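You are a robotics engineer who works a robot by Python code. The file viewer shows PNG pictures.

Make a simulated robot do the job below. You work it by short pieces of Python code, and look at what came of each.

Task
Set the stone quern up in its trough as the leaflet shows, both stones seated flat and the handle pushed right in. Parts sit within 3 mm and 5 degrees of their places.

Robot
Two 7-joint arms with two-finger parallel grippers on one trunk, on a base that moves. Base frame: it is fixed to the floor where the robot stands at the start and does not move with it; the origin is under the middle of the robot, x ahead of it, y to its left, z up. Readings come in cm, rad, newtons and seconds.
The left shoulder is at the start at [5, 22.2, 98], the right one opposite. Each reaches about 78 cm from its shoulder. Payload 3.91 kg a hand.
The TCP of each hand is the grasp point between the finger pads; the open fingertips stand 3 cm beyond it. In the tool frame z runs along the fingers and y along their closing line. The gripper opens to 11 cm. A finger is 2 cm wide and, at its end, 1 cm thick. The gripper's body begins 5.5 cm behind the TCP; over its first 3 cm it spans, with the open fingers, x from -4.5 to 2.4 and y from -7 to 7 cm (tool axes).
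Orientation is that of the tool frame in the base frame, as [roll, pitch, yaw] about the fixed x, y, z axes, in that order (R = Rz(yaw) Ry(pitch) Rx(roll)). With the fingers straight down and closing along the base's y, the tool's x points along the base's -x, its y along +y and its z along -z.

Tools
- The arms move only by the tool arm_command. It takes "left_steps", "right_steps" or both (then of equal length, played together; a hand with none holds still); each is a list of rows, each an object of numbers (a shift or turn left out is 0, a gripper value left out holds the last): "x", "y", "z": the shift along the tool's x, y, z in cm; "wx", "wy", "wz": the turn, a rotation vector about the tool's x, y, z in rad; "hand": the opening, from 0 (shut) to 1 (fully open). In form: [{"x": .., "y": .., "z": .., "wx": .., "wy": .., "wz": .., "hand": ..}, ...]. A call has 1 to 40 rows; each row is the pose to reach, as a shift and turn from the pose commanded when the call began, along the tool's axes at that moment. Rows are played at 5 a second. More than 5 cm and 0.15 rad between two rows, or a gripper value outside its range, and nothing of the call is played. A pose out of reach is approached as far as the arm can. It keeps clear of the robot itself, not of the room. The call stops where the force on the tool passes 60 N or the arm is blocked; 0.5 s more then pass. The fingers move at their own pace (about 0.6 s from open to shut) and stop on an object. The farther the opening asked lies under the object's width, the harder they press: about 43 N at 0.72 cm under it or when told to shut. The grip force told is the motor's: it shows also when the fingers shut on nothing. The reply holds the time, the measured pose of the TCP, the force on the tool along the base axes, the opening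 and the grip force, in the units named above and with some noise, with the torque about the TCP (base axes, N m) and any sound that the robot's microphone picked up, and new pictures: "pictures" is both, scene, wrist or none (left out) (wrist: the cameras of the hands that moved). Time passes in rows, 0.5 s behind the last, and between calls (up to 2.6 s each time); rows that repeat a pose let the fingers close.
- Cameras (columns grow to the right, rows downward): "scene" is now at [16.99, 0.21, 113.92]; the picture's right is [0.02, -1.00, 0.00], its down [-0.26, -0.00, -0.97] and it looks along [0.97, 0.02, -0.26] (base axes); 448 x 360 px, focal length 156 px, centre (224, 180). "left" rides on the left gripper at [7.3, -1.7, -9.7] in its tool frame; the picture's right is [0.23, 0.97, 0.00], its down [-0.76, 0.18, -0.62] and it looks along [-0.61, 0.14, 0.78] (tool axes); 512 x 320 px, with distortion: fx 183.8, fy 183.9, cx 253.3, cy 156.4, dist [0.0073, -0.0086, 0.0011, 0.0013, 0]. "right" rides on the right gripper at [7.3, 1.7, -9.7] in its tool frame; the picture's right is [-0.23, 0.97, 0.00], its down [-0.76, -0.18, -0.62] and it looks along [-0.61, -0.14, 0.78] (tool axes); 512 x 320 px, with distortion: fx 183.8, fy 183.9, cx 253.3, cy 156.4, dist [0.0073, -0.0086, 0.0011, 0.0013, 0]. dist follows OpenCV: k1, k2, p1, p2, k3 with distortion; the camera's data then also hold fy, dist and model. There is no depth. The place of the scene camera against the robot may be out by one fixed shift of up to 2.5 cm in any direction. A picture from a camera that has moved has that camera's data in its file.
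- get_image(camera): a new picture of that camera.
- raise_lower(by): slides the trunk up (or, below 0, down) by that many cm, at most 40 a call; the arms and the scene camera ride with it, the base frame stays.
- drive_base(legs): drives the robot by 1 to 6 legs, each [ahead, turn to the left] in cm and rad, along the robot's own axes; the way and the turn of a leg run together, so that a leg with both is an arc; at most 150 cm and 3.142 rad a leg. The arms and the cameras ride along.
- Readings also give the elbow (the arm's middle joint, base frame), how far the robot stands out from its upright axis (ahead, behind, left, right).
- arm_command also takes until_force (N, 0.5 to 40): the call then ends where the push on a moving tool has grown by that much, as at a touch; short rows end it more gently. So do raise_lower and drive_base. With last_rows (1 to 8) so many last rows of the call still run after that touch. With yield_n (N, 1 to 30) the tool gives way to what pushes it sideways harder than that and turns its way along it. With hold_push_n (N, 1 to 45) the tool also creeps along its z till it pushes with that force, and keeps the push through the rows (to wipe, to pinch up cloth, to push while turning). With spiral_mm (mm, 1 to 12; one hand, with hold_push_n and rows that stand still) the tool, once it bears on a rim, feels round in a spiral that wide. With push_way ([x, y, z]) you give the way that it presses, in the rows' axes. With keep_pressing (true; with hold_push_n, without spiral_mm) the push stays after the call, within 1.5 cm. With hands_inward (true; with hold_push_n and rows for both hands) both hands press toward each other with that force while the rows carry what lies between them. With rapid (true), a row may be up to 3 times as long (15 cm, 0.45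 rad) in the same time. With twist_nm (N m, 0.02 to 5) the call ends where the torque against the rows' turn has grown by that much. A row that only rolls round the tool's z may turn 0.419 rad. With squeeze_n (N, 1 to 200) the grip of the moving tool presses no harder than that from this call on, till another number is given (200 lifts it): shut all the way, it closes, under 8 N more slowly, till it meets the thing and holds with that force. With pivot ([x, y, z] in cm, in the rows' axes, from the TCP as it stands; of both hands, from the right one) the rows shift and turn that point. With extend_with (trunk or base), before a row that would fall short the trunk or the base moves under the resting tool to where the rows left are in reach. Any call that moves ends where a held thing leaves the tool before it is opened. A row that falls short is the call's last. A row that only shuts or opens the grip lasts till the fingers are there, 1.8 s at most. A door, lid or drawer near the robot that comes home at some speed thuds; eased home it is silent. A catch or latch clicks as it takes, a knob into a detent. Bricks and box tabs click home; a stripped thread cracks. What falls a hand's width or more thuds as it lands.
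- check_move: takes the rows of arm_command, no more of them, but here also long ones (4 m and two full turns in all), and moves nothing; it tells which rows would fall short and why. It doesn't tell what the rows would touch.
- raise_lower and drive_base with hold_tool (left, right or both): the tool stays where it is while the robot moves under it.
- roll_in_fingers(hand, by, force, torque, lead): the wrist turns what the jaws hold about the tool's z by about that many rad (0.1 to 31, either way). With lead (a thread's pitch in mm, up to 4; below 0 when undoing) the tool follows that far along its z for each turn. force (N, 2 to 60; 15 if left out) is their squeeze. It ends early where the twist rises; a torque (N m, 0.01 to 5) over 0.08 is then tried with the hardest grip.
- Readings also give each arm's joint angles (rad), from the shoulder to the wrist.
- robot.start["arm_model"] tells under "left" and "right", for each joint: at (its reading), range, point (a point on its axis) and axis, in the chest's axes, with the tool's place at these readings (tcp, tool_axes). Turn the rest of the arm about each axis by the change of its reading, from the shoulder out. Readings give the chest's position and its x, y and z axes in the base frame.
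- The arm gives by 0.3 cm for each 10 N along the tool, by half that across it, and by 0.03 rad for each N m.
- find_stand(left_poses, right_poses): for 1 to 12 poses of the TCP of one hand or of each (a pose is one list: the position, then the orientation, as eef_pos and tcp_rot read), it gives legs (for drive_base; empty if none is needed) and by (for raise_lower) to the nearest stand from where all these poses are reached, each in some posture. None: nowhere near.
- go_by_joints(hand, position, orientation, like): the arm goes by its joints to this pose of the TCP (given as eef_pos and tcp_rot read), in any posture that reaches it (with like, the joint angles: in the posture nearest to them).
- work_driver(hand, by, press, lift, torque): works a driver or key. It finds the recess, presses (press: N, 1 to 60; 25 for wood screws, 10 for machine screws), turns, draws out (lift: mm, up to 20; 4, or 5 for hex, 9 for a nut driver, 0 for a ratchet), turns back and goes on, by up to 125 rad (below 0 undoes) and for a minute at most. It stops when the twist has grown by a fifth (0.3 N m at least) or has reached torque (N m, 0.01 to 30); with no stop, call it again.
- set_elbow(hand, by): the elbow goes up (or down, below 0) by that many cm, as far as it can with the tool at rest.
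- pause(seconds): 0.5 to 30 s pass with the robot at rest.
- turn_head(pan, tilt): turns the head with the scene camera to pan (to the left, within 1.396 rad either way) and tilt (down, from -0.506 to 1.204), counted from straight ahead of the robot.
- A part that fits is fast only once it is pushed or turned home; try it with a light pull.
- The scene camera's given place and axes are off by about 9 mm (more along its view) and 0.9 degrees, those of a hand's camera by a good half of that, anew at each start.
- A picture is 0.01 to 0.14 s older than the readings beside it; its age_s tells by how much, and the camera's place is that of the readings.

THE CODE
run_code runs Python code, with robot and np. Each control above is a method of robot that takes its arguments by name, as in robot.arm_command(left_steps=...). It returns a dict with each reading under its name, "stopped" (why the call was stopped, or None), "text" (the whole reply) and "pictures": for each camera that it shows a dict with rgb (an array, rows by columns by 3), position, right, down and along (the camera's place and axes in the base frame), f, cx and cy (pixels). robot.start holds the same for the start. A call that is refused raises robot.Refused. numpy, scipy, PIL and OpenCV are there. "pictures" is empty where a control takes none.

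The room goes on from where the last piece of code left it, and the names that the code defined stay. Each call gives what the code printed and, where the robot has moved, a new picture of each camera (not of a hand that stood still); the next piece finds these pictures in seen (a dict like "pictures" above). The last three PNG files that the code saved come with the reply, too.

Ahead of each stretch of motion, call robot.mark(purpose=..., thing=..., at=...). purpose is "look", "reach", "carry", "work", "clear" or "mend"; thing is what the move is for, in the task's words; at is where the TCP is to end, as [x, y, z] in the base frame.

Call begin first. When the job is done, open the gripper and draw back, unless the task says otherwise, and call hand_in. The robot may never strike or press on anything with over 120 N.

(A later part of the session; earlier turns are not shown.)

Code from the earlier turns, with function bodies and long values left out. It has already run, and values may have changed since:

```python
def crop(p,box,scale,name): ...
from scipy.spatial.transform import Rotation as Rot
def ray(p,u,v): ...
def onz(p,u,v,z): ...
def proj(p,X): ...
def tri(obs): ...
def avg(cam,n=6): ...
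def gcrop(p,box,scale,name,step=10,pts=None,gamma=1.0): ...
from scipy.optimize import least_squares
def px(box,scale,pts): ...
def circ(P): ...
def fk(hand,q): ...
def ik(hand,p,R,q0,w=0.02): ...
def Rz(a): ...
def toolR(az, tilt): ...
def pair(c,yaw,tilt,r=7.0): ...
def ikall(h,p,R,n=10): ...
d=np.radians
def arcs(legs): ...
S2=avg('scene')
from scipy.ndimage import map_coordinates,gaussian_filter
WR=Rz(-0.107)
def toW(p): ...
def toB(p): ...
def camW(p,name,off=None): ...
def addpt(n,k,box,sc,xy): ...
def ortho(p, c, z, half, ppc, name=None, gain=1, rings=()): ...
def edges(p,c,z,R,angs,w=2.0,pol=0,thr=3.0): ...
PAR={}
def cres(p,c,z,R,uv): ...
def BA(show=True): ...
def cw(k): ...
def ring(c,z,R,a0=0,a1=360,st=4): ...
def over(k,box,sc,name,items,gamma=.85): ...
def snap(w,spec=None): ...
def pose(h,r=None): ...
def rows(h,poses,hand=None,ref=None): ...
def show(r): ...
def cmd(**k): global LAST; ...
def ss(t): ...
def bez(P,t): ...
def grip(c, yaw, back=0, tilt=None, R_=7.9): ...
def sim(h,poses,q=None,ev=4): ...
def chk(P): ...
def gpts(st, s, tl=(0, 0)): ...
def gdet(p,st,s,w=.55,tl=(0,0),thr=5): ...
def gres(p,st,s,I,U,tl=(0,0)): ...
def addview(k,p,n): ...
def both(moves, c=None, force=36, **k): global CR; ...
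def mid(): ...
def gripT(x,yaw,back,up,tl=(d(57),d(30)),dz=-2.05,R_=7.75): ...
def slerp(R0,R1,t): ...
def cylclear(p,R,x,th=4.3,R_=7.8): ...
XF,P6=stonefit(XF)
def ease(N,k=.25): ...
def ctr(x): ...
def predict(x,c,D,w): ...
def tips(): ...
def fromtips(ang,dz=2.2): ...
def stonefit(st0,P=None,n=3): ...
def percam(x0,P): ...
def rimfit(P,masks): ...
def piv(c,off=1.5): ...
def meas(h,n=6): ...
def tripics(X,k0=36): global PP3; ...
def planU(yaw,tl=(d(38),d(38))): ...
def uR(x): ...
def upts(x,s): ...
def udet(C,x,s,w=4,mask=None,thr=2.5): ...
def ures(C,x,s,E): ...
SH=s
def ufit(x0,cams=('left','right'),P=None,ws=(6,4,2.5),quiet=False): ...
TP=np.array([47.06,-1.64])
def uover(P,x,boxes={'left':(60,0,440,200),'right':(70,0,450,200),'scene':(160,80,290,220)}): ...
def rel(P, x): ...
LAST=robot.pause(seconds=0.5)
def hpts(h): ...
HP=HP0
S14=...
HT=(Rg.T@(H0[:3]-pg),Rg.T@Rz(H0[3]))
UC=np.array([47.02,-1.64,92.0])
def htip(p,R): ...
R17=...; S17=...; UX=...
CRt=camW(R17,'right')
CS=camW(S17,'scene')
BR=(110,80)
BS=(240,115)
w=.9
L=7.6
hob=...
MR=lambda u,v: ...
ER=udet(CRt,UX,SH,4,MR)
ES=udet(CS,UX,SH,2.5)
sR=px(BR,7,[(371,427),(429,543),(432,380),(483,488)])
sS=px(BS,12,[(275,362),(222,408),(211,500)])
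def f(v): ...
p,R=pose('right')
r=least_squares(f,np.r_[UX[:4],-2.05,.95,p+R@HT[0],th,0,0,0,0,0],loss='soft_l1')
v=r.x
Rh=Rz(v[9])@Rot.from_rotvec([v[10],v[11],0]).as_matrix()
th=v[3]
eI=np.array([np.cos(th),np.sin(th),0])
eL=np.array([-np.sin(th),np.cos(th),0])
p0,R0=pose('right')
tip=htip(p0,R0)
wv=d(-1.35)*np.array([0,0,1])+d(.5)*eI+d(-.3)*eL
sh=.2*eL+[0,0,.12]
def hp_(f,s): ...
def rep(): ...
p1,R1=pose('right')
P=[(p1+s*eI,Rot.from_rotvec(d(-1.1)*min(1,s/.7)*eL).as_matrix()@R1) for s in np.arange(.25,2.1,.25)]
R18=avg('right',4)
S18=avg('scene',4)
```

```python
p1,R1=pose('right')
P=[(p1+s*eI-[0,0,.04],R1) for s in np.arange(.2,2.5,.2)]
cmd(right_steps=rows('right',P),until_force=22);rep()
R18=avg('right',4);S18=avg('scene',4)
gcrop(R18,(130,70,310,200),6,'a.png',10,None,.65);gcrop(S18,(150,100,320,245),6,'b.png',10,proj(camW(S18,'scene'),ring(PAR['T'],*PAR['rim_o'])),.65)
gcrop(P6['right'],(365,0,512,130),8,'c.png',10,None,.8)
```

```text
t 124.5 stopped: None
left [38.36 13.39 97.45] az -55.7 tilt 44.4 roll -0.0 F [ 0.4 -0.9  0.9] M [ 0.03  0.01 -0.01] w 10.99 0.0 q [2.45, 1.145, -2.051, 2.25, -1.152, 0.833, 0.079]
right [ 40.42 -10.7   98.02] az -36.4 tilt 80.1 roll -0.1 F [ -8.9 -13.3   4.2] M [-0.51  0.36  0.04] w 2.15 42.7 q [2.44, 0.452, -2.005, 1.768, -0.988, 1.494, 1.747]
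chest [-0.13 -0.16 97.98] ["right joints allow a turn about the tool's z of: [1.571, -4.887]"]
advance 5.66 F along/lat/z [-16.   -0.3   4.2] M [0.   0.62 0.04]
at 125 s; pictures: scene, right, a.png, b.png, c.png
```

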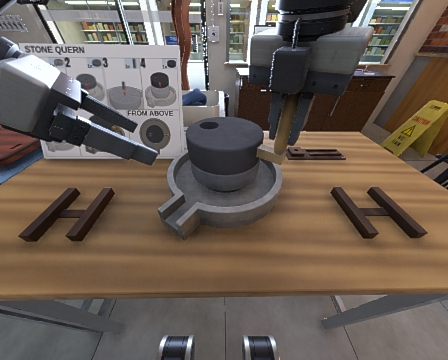

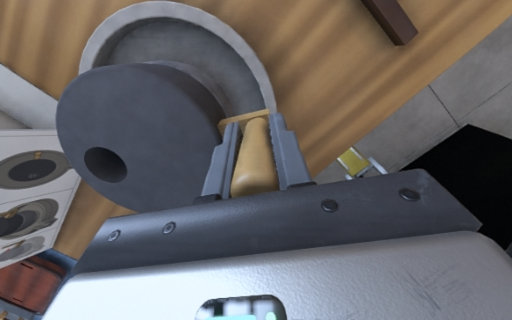

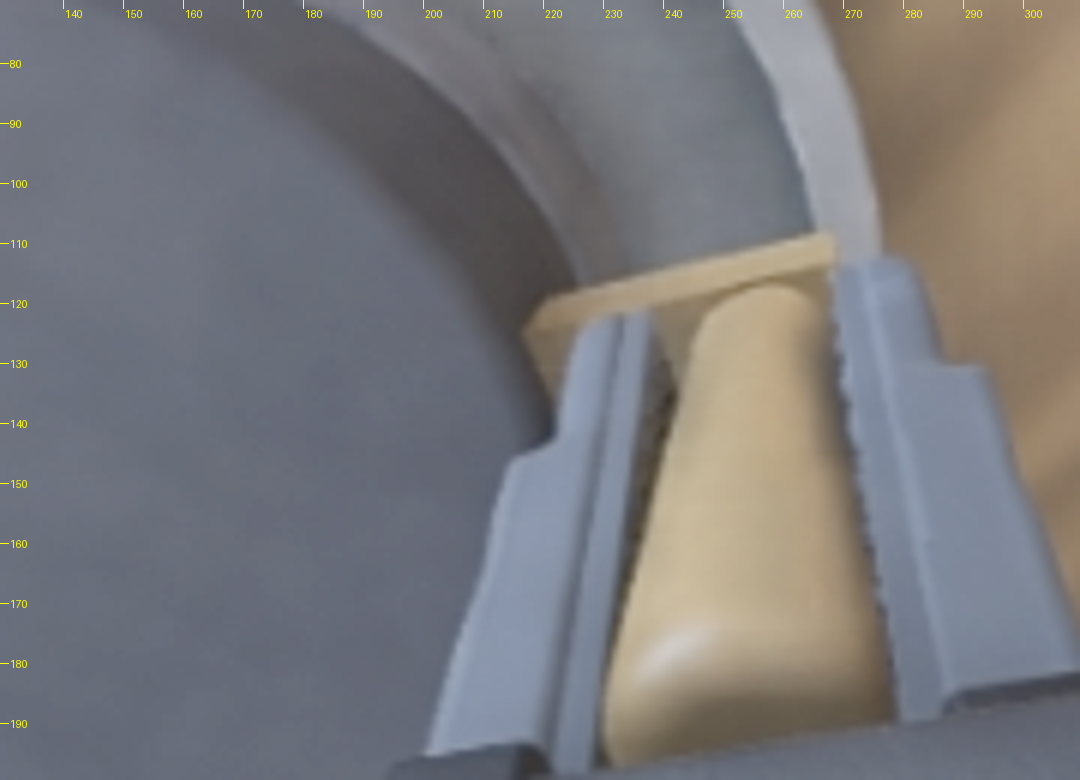

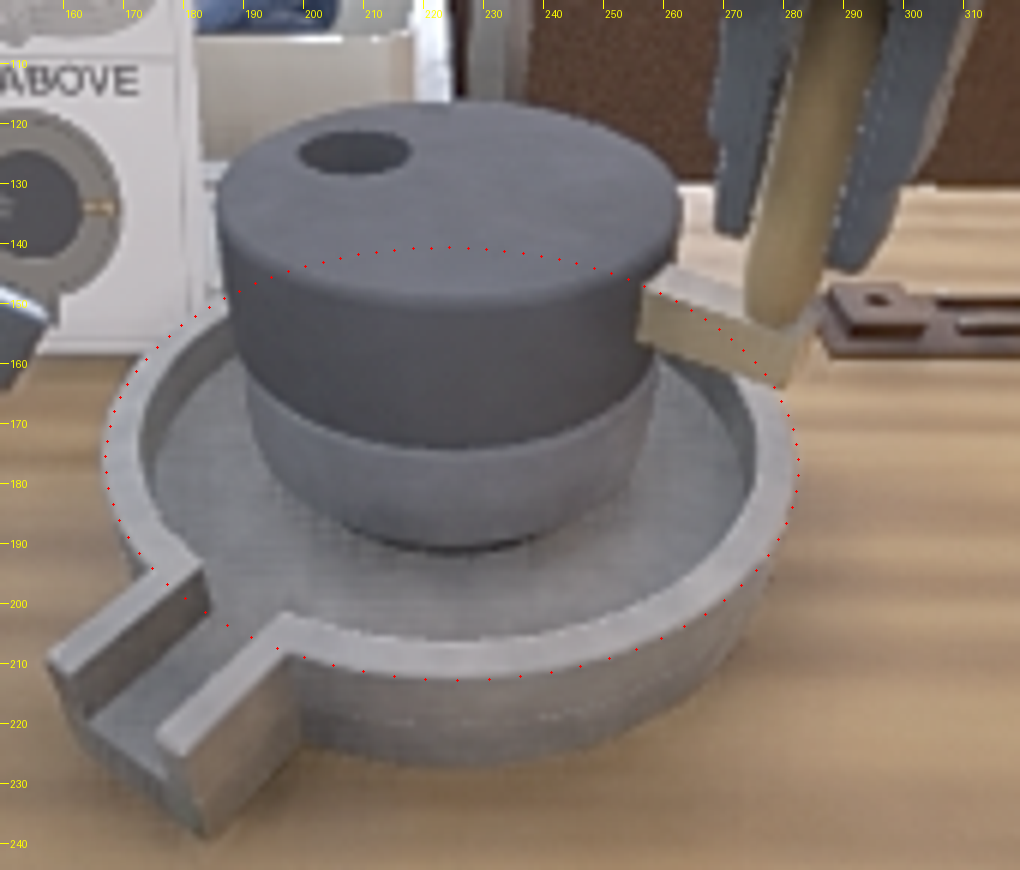

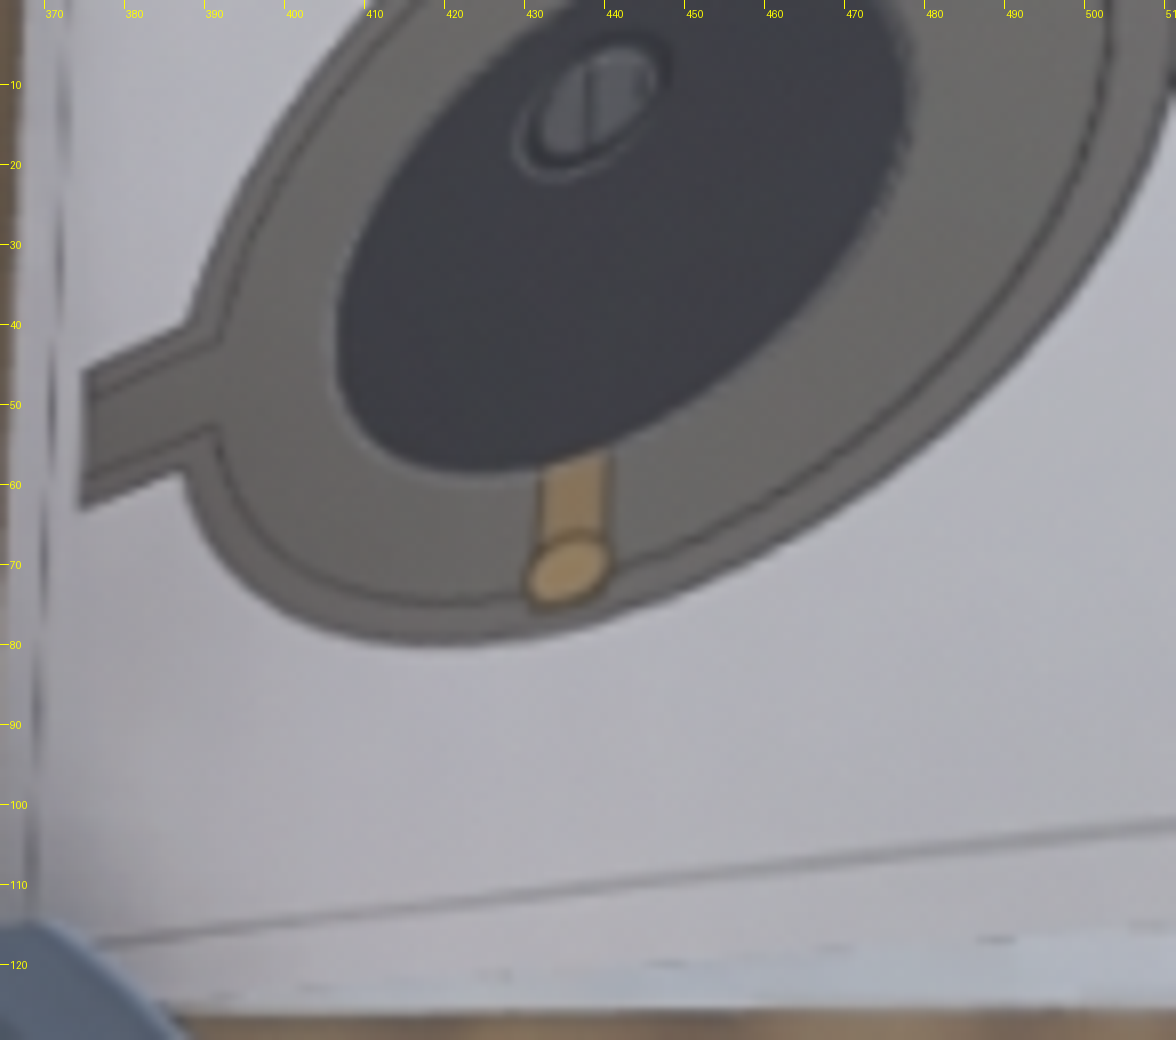

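```python
# exposed length from the hand camera
C=camW(R17,'right');ss_=np.linspace(2,7,501);U=proj(C,np.c_[ss_,-.9+0*ss_,.9+0*ss_]@Rh.T+v[6:9]);q=np.array(px((130,70),6,[(523,332)])[0]);print('post axis to stone face',ss_[np.linalg.norm(U-q,axis=1).argmin()])
# leaflet: cross ratio along the handle's line: feed far edge, feed near edge, stone edge, post centre, rim inner, rim outer
ys=dict(feed_far=42,feed_near=176,stone=460,post=571,rim_o=632);xs=dict(feed_far=-6.06,feed_near=-2.0,stone=7.84,rim_o=13.44)
r=least_squares(lambda k:[(k[0]*xs[n]+k[1])/(1+k[2]*xs[n])-ys[n] for n in xs],[30,240,0]);k=r.x
print('leaflet post r',(k[1]-ys['post'])/(ys['post']*k[2]-k[0]),r.fun.round(1))
for n,S in(('S14',S14),('S18',S18)):
    print(n);C=camW(S,'scene');T_=rimfit({'scene':S},{'scene':lambda u,v:((u>203)&(v>168))|((u<182)&(v>158)&(v<188))})['scene']
    E=udet(C,np.r_[46.95,-1.4,94.1,d(55),0,0],SH,2.5,lambda u,v:not(u>253 and 142<v<162))
    r=least_squares(lambda y:ures(C,np.r_[y[:2],94.1,y[2],0,0],SH,E)/.3,[47,-1.4,d(55)],loss='cauchy');print('  upper - trough',(r.x[:2]-T_).round(2),np.degrees(r.x[2]).round(1))
```

```text
post axis to stone face 3.6500000000000004
leaflet post r 11.433823922302398 [ 3.5 -6.2  5.2 -2.4]
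S14
 rim scene [47.07 -1.5 ] 107 0.41
  upper - trough [-0.17  0.09] 54.9
S18
 rim scene [47.08 -1.49] 105 0.42
  upper - trough [-0.12  0.11] 54.5
at 125 s; pictures: none, as the robot has not moved
```

```python
p1,R1=pose('right')
cmd(right_steps=rows('right',[(p1-s*eI,Rot.from_rotvec(d(.8)*min(1,s/.6)*eL).as_matrix()@R1) for s in(.25,.5,.7,.85,.85,.85)]));rep()
R19=avg('right',4)
gcrop(R19,(130,70,310,200),6,'a.png',10,None,.65)
```

```text
t 125.8 stopped: None
left [38.46 13.6  97.28] az -55.7 tilt 44.3 roll 0.0 F [-0.4 -0.  -0.1] M [-0.02 -0.02 -0.02] w 10.99 0.0 q [2.45, 1.145, -2.049, 2.248, -1.152, 0.833, 0.079]
right [ 40.26 -10.94  98.06] az -36.1 tilt 80.3 roll -1.0 F [-0.5  1.3 -0.1] M [-0.01  0.02  0.07] w 2.15 43.2 q [2.445, 0.475, -2.005, 1.792, -0.995, 1.478, 1.751]
chest [ 0.09 -0.04 98.03] ["right joints allow a turn about the tool's z of: [1.571, -4.887]"]
advance 5.37 F along/lat/z [ 0.8  1.2 -0.1] M [0.01 0.02 0.07]
at 126 s; pictures: scene, a.png
```

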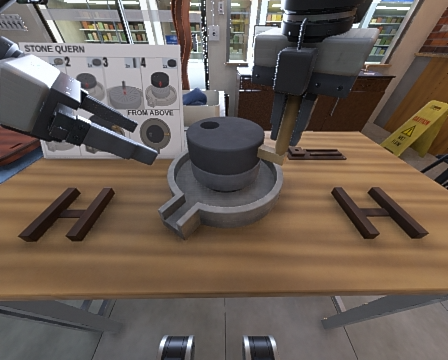

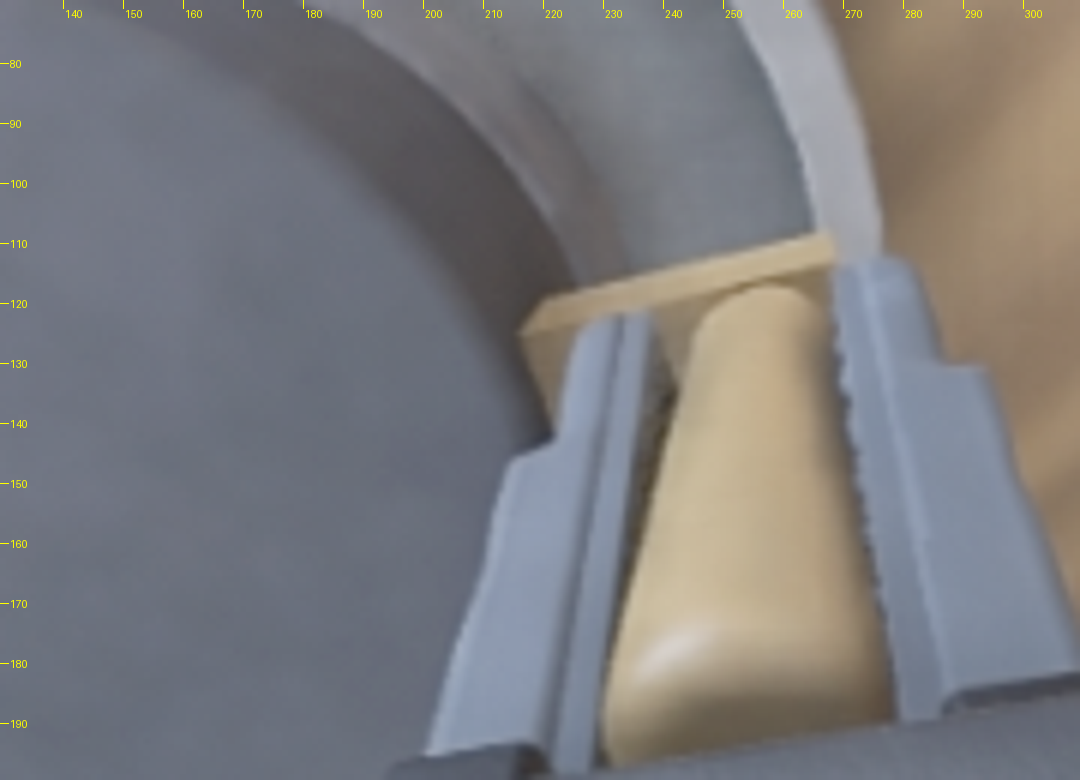

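```python
p1,R1=pose('right')
cmd(right_steps=rows('right',[(p1-s*eI,R1) for s in(.13,.25,.25,.25)]));rep()
R20=avg('right',4)
gcrop(R20,(130,70,310,200),6,'a.png',10,None,.65)
```

```text
t 126.7 stopped: None
left [38.46 13.58 97.28] az -55.8 tilt 44.5 roll 0.1 F [-0.   0.2 -0.8] M [ 0.04 -0.01  0.  ] w 10.99 0.1 q [2.45, 1.145, -2.049, 2.248, -1.152, 0.833, 0.079]
right [ 40.11 -11.04  98.11] az -36.3 tilt 80.0 roll -0.9 F [-0.1 -0.5 -0.5] M [-0.03  0.04 -0.01] w 2.15 43.4 q [2.45, 0.482, -2.007, 1.805, -0.997, 1.48, 1.756]
chest [ 0.1  -0.05 98.03] ["right joints allow a turn about the tool's z of: [1.571, -4.887]"]
advance 5.2 F along/lat/z [-0.5 -0.2 -0.5] M [ 0.01  0.05 -0.01]
at 127 s; pictures: scene, a.png
```

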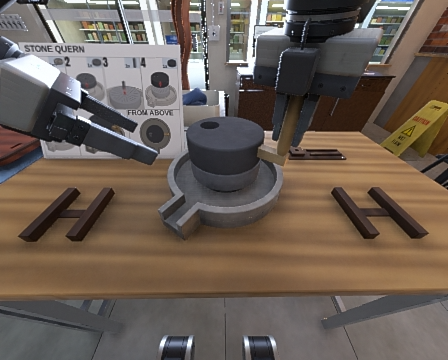

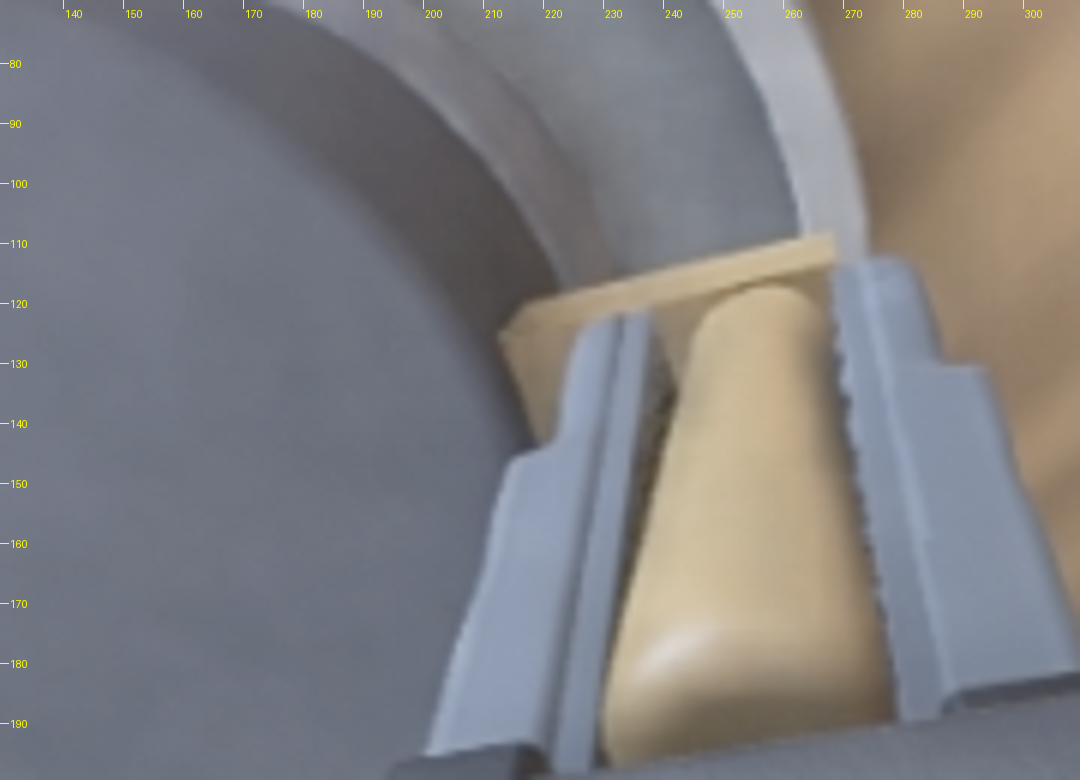

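```python
p1,R1=pose('right')
cmd(right_steps=rows('right',[(p1+s*eI,Rot.from_rotvec(d(-1.6)*max(0,s-.35)/1.1*eL).as_matrix()@R1) for s in(.2,.45,.7,.95,1.2,1.45,1.45,1.45)]),until_force=32);rep()
R21=avg('right',4);S21=avg('scene',4)
gcrop(R21,(130,70,310,200),6,'a.png',10,None,.65)
def expo(P):
    # stone/wood edge along a line on the bar's top face
    s=np.linspace(3.0,5.0,201);U=proj(camW(R17,'right'),np.c_[s,-.45+0*s,.9+0*s]@Rh.T+v[6:9]);g=np.gradient(map_coordinates(P['rgb'][...,0].astype(float),[U[:,1],U[:,0]],order=3));return round(float(s[g.argmin()]),2)
print([expo(P) for P in(R18,R19,R20,R21)])
rimfit({'scene':S21},{'scene':lambda u,v:((u>203)&(v>168))|((u<182)&(v>158)&(v<188))})
```

```text
t 128.5 stopped: None
left [38.39 13.4  97.46] az -55.8 tilt 44.4 roll -0.1 F [0.5 0.9 0.6] M [0.04 0.01 0.  ] w 10.99 0.1 q [2.45, 1.145, -2.049, 2.25, -1.152, 0.833, 0.079]
right [ 40.46 -10.67  98.07] az -36.3 tilt 80.0 roll 0.0 F [-12.6 -18.7   6.1] M [-0.71  0.43  0.03] w 2.16 43.0 q [2.435, 0.445, -2.002, 1.759, -0.99, 1.499, 1.749]
chest [-0.1  -0.2  97.95] ["right joints allow a turn about the tool's z of: [1.571, -4.887]"]
advance 5.71 F along/lat/z [-22.5  -0.4   6.1] M [-0.06  0.83  0.03]
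[3.07, 3.07, 4.01, 3.07]
 rim scene [47.08 -1.48] 105 0.41
at 129 s; pictures: scene, right, a.png
```

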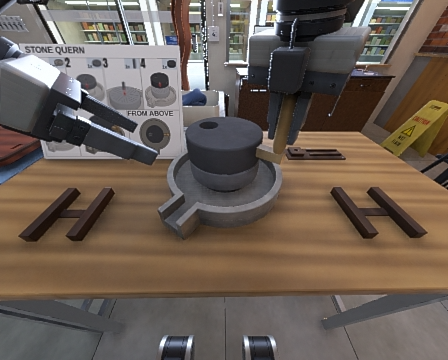

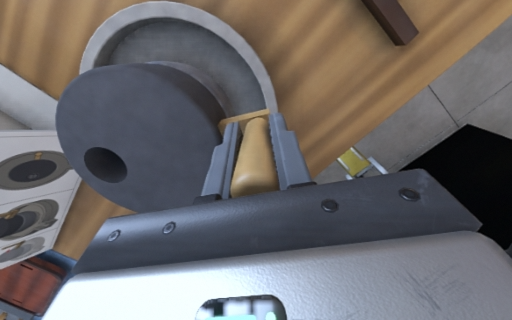

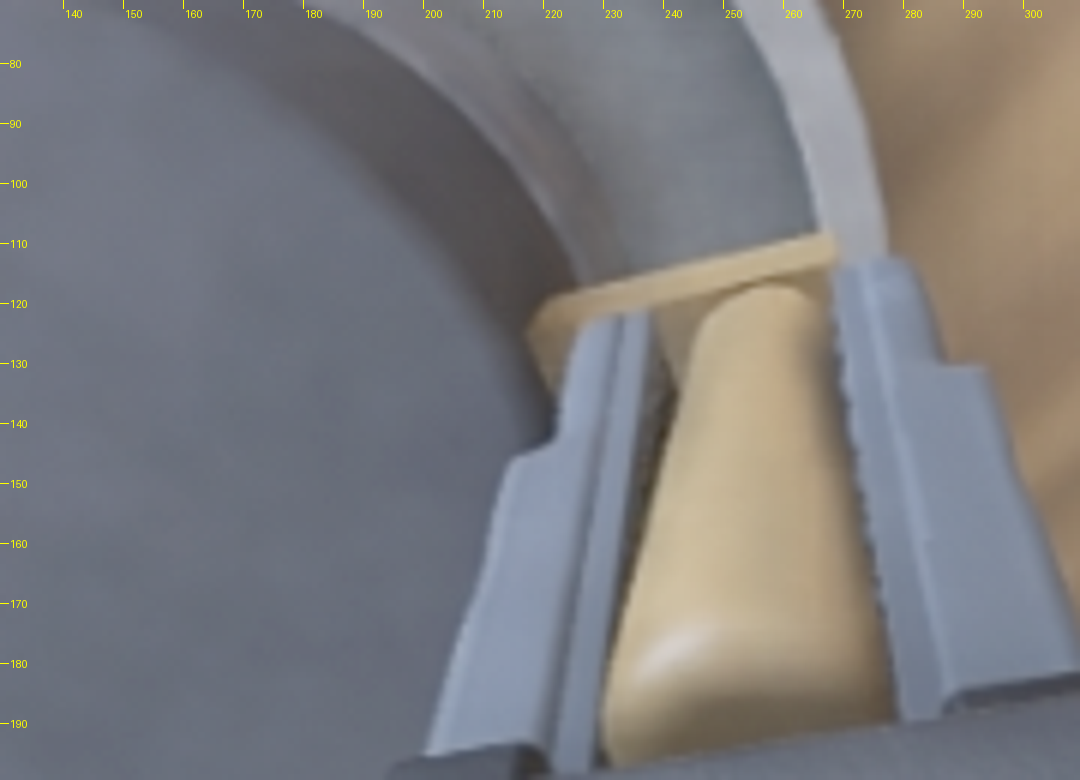

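```python
rimp=np.array([(188,320),(250,165),(360,0),(185,475),(240,575),(340,635),(450,646),(600,625),(750,562),(900,465),(1050,320),(1150,160)])/100
stp=np.array([(336,330),(360,220),(430,105),(545,0),(365,430),(470,472),(540,468),(610,448),(750,360),(850,250),(910,110),(885,0)])/100
def Hm(k,P):
    P=np.c_[np.atleast_2d(P)-[6,2.5],np.ones(len(np.atleast_2d(P)))]@np.r_[k[:8],1].reshape(3,3).T;return P[:,:2]/P[:,2:]
def f2(k):
    sp=Hm(k,np.array([(83,372),(80,510),(188,322),(185,470)])/100)
    return np.r_[np.linalg.norm(Hm(k,rimp),axis=1)-13.44,np.linalg.norm(Hm(k,stp),axis=1)-k[8],sp[:2,1].sum(),sp[2:,1].sum()]
r=least_squares(f2,[2.7,0,0,1,3.5,0,0,0,7.8]);q=Hm(r.x,np.array([[5.69,5.71]]))[0];print('leaflet stone R',r.x[8].round(2),'post',q.round(2),np.abs(r.fun).max().round(2))
p1,R1=pose('right')
robot.mark(purpose="clear",thing="handle",at=list(toB(p1-12*eI-6*eL+[0,0,8])))
cmd(right_steps=rows('right',[(p1-s*eI,Rot.from_rotvec(d(1.5)*s/.85*eL).as_matrix()@R1) for s in(.3,.6,.85)]));rep()
```

```text
leaflet stone R 7.8 post [-0.5  11.37] 0.17
t 129.4 stopped: None
left [38.62 13.53 97.43] az -55.8 tilt 44.3 roll 0.0 F [-0.1 -0.6  0.2] M [-0.02 -0.    0.03] w 10.99 0.1 q [2.45, 1.145, -2.049, 2.248, -1.152, 0.833, 0.079]
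right [ 40.46 -10.66  98.15] az -36.3 tilt 80.1 roll -0.2 F [-2.9 -4.8  2.5] M [-0.11  0.07  0.05] w 2.17 42.9 q [2.438, 0.459, -2.002, 1.773, -0.991, 1.494, 1.751]
chest [ 0.11 -0.17 97.96] ["right joints allow a turn about the tool's z of: [1.571, -4.887]"]
advance 5.71 F along/lat/z [-5.6 -0.4  2.5] M [-0.01  0.13  0.05]
at 129 s; pictures: scene
```

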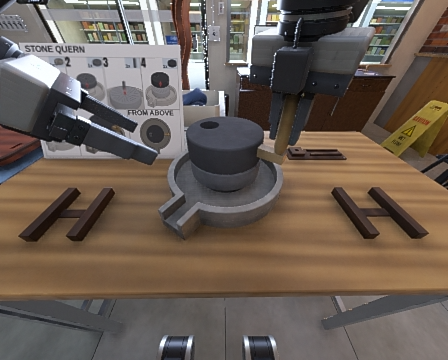

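```python
p1,R1=pose('right');END=p1+[0,0,10]-8*eL-7*eI
P=[(p1-.1*eI,R1),(p1-.2*eI,R1),(p1-.25*eI,R1),(p1-.25*eI+[0,0,.3],R1)]+[(bez([p1-.25*eI+[0,0,.3],p1-.25*eI+[0,0,7],p1+[0,0,11]-6*eL,END],t),R1) for t in ease(13)]
HAND=[.32,.45,.48,.48]+list(np.linspace(.5,1,8))+[1]*5
HP0=HP.copy();cl=[];post=np.r_[(p1+R1@HT[0])[:2],102.7,0,0,0]
for (p,R),hw in zip(P,HAND):
    HP=HP0.copy();HP[:88,1]-=np.sign(HP[:88,1])*5.5*(1-hw);cl.append(round(float(cylclear(p,R,post,11,1.1)),1))
HP=HP0;print(cl)
t=robot.check_move(right_steps=rows('right',P))['text'];print(t)
if 'short' not in t and min(cl[2:])>.7:
    robot.mark(purpose="clear",thing="handle",at=list(toB(END)))
    cmd(right_steps=rows('right',P,HAND))
    S22=avg('scene');L22=avg('left');R22=avg('right')
    HF=np.r_[UC-11.42*eI,th]
    gcrop(S22,(150,60,330,245),6,'a.png',10,proj(camW(S22,'scene'),hpts(HF+[-.08,.2,.05,0])),.7)
    gcrop(R22,(0,20,280,260),4.5,'b.png',20,proj(camW(R22,'right'),hpts(HF)),.7)
```

```text
[0.7, 1.0, 1.0, 1.2, 1.5, 1.9, 2.3, 2.6, 3.1, 3.7, 4.3, 5.1, 5.7, 6.3, 6.8, 7.1, 7.2]
every row is in reach
t 133.8 stopped: None
left [38.64 13.51 97.41] az -55.8 tilt 44.3 roll 0.0 F [-0.7 -0.9  0.4] M [ 0.01  0.01 -0.01] w 10.99 0.1 q [2.452, 1.145, -2.049, 2.248, -1.152, 0.834, 0.079]
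right [ 42.99 -21.18 107.78] az -36.4 tilt 80.4 roll -0.8 F [ 0.3 -0.3 -0.8] M [0.02 0.01 0.  ] w 11.02 0.0 q [2.538, 0.627, -1.998, 1.504, -1.002, 1.78, 1.398]
chest [ 0.13 -0.17 97.93] ["right joints allow a turn about the tool's z of: [1.745, -4.538]"]
at 134 s; pictures: scene, right, a.png, b.png
```

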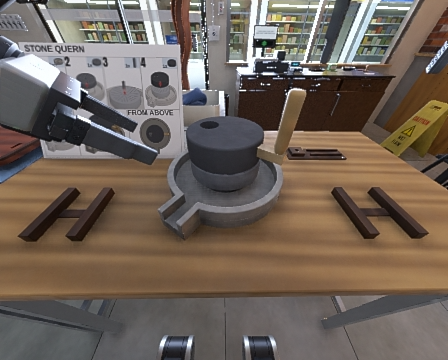

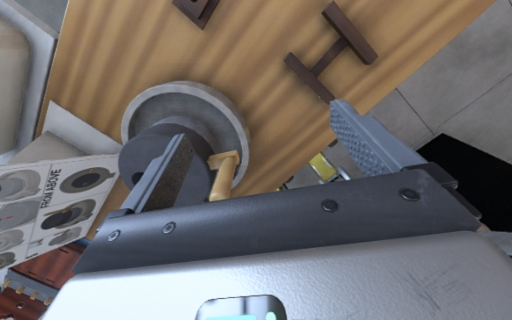

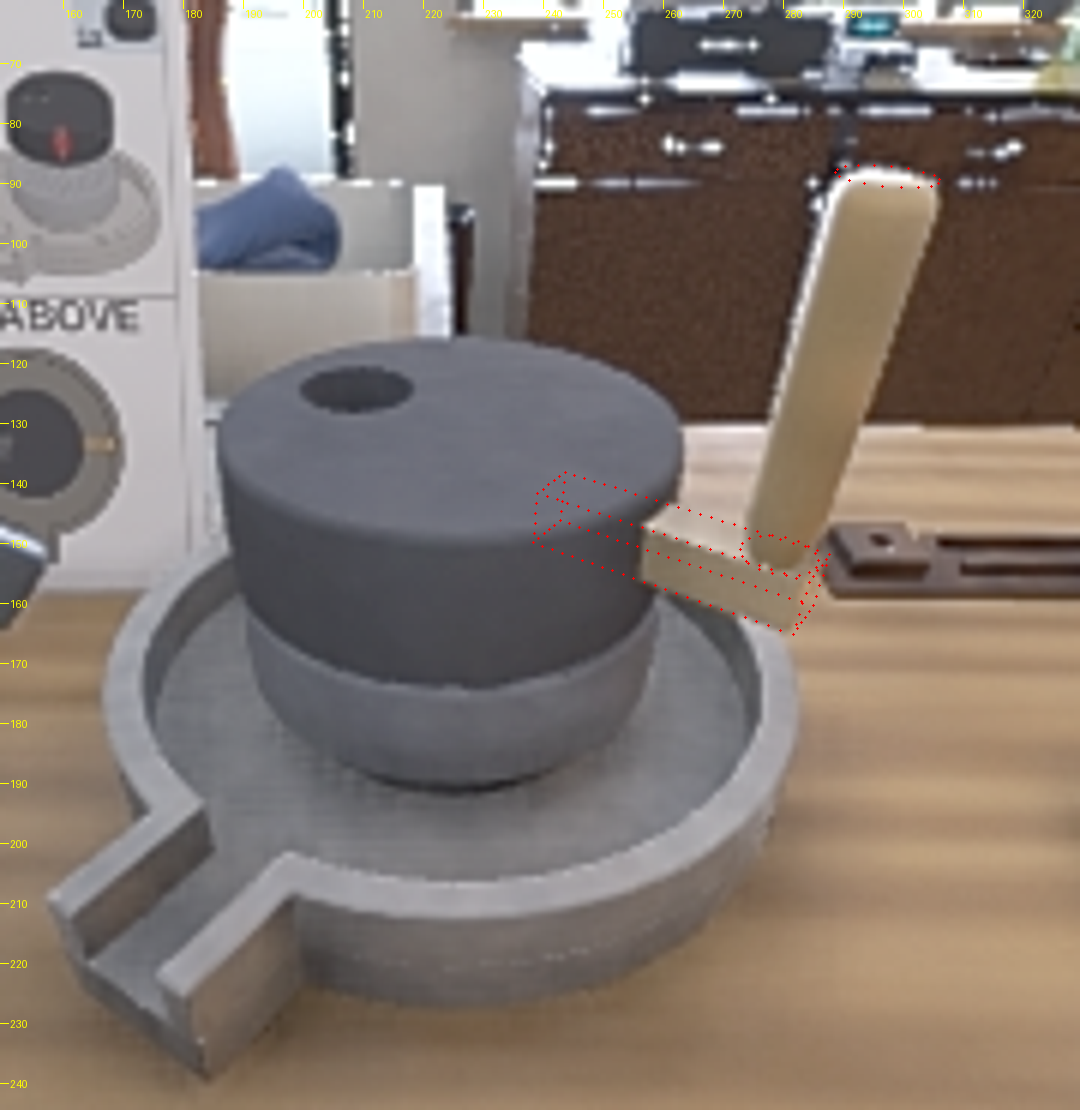

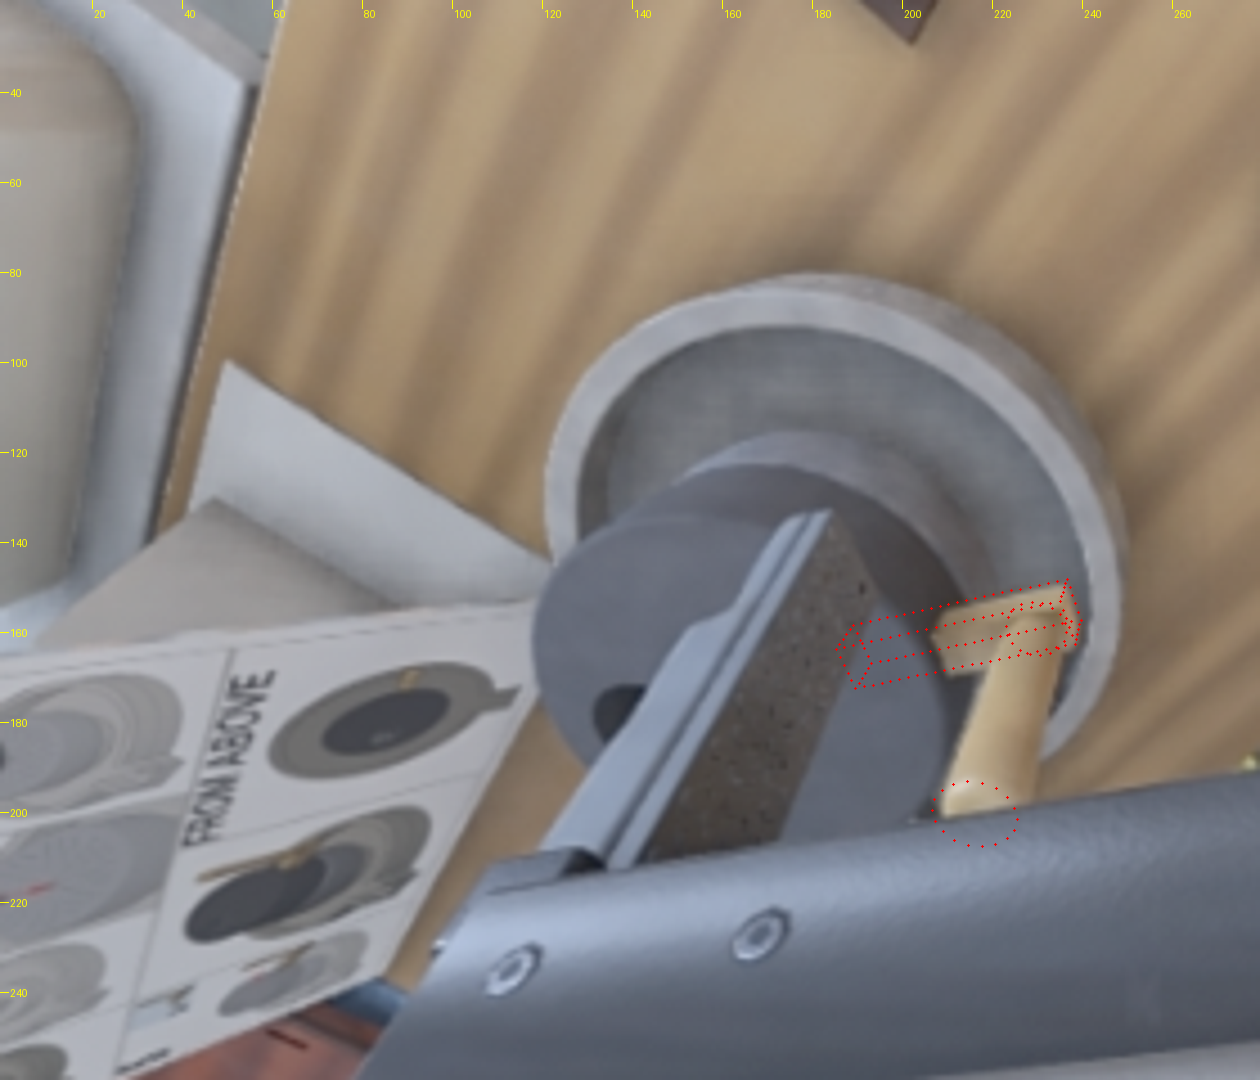

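```python
LAST=robot.pause(seconds=1.5)
S23=avg('scene');L23=avg('left')
def shift(A,B,box):
    a=A['rgb'].astype(float);b=B['rgb'].astype(float);yy,xx=np.mgrid[box[1]:box[3],box[0]:box[2]]
    def f(k): return np.concatenate([(k[2]*map_coordinates(b[...,c],[yy+k[1],xx+k[0]],order=1)+k[3]-a[yy,xx,c]).ravel() for c in range(3)])
    return least_squares(f,[.1,.1,1,0],loss='soft_l1',f_scale=5,diff_step=1e-3).x[:2].round(2)
for n,S in(('released',S22),('after wait',S23)):
    print(n,'px shift since pressed home: bar end',shift(S21,S,(272,157,284,167)),'socket',shift(S21,S,(253,146,262,159)),'feed hole',shift(S21,S,(196,118,221,131)))
ufit(np.r_[TP,94.0,d(55),0,0],('left',),{'left':L23},(3,2),True)
rimfit({'left':L23},{'left':lambda u,v:((u<192)&(v<85))|((u>200)&(u<262)&(v>105))|((u>325)&(v>60)&(v<120))})
for nm,b in(('leaflet',(135,110,180,145)),('rack',(290,148,345,162)),('spout',(155,195,195,240))): print(nm,shift(S2,S23,b))
```

```text
released px shift since pressed home: bar end [0.74 0.5 ] socket [0.66 0.09] feed hole [ 0.67 -0.3 ]
after wait px shift since pressed home: bar end [0.74 0.5 ] socket [ 0.62 -0.01] feed hole [ 0.62 -0.3 ]
upper [47.25 -1.57 93.94] ang [54.96 -0.22  1.02] med 0.4 [39] [-0.  0. -0.]
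 rim left [47.18 -1.66] 90 0.13
leaflet [-0.1  -0.03]
rack [ 0.05 -0.16]
spout [-0.05  0.1 ]
at 135 s; pictures: scene
```

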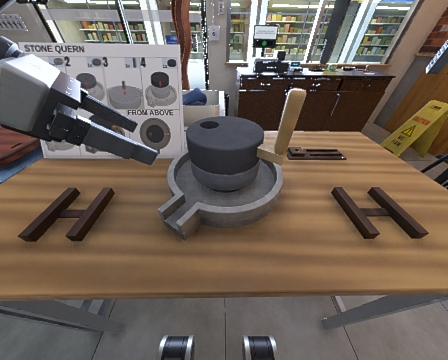

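Request:
hand_in()

```text
Handed in.
```

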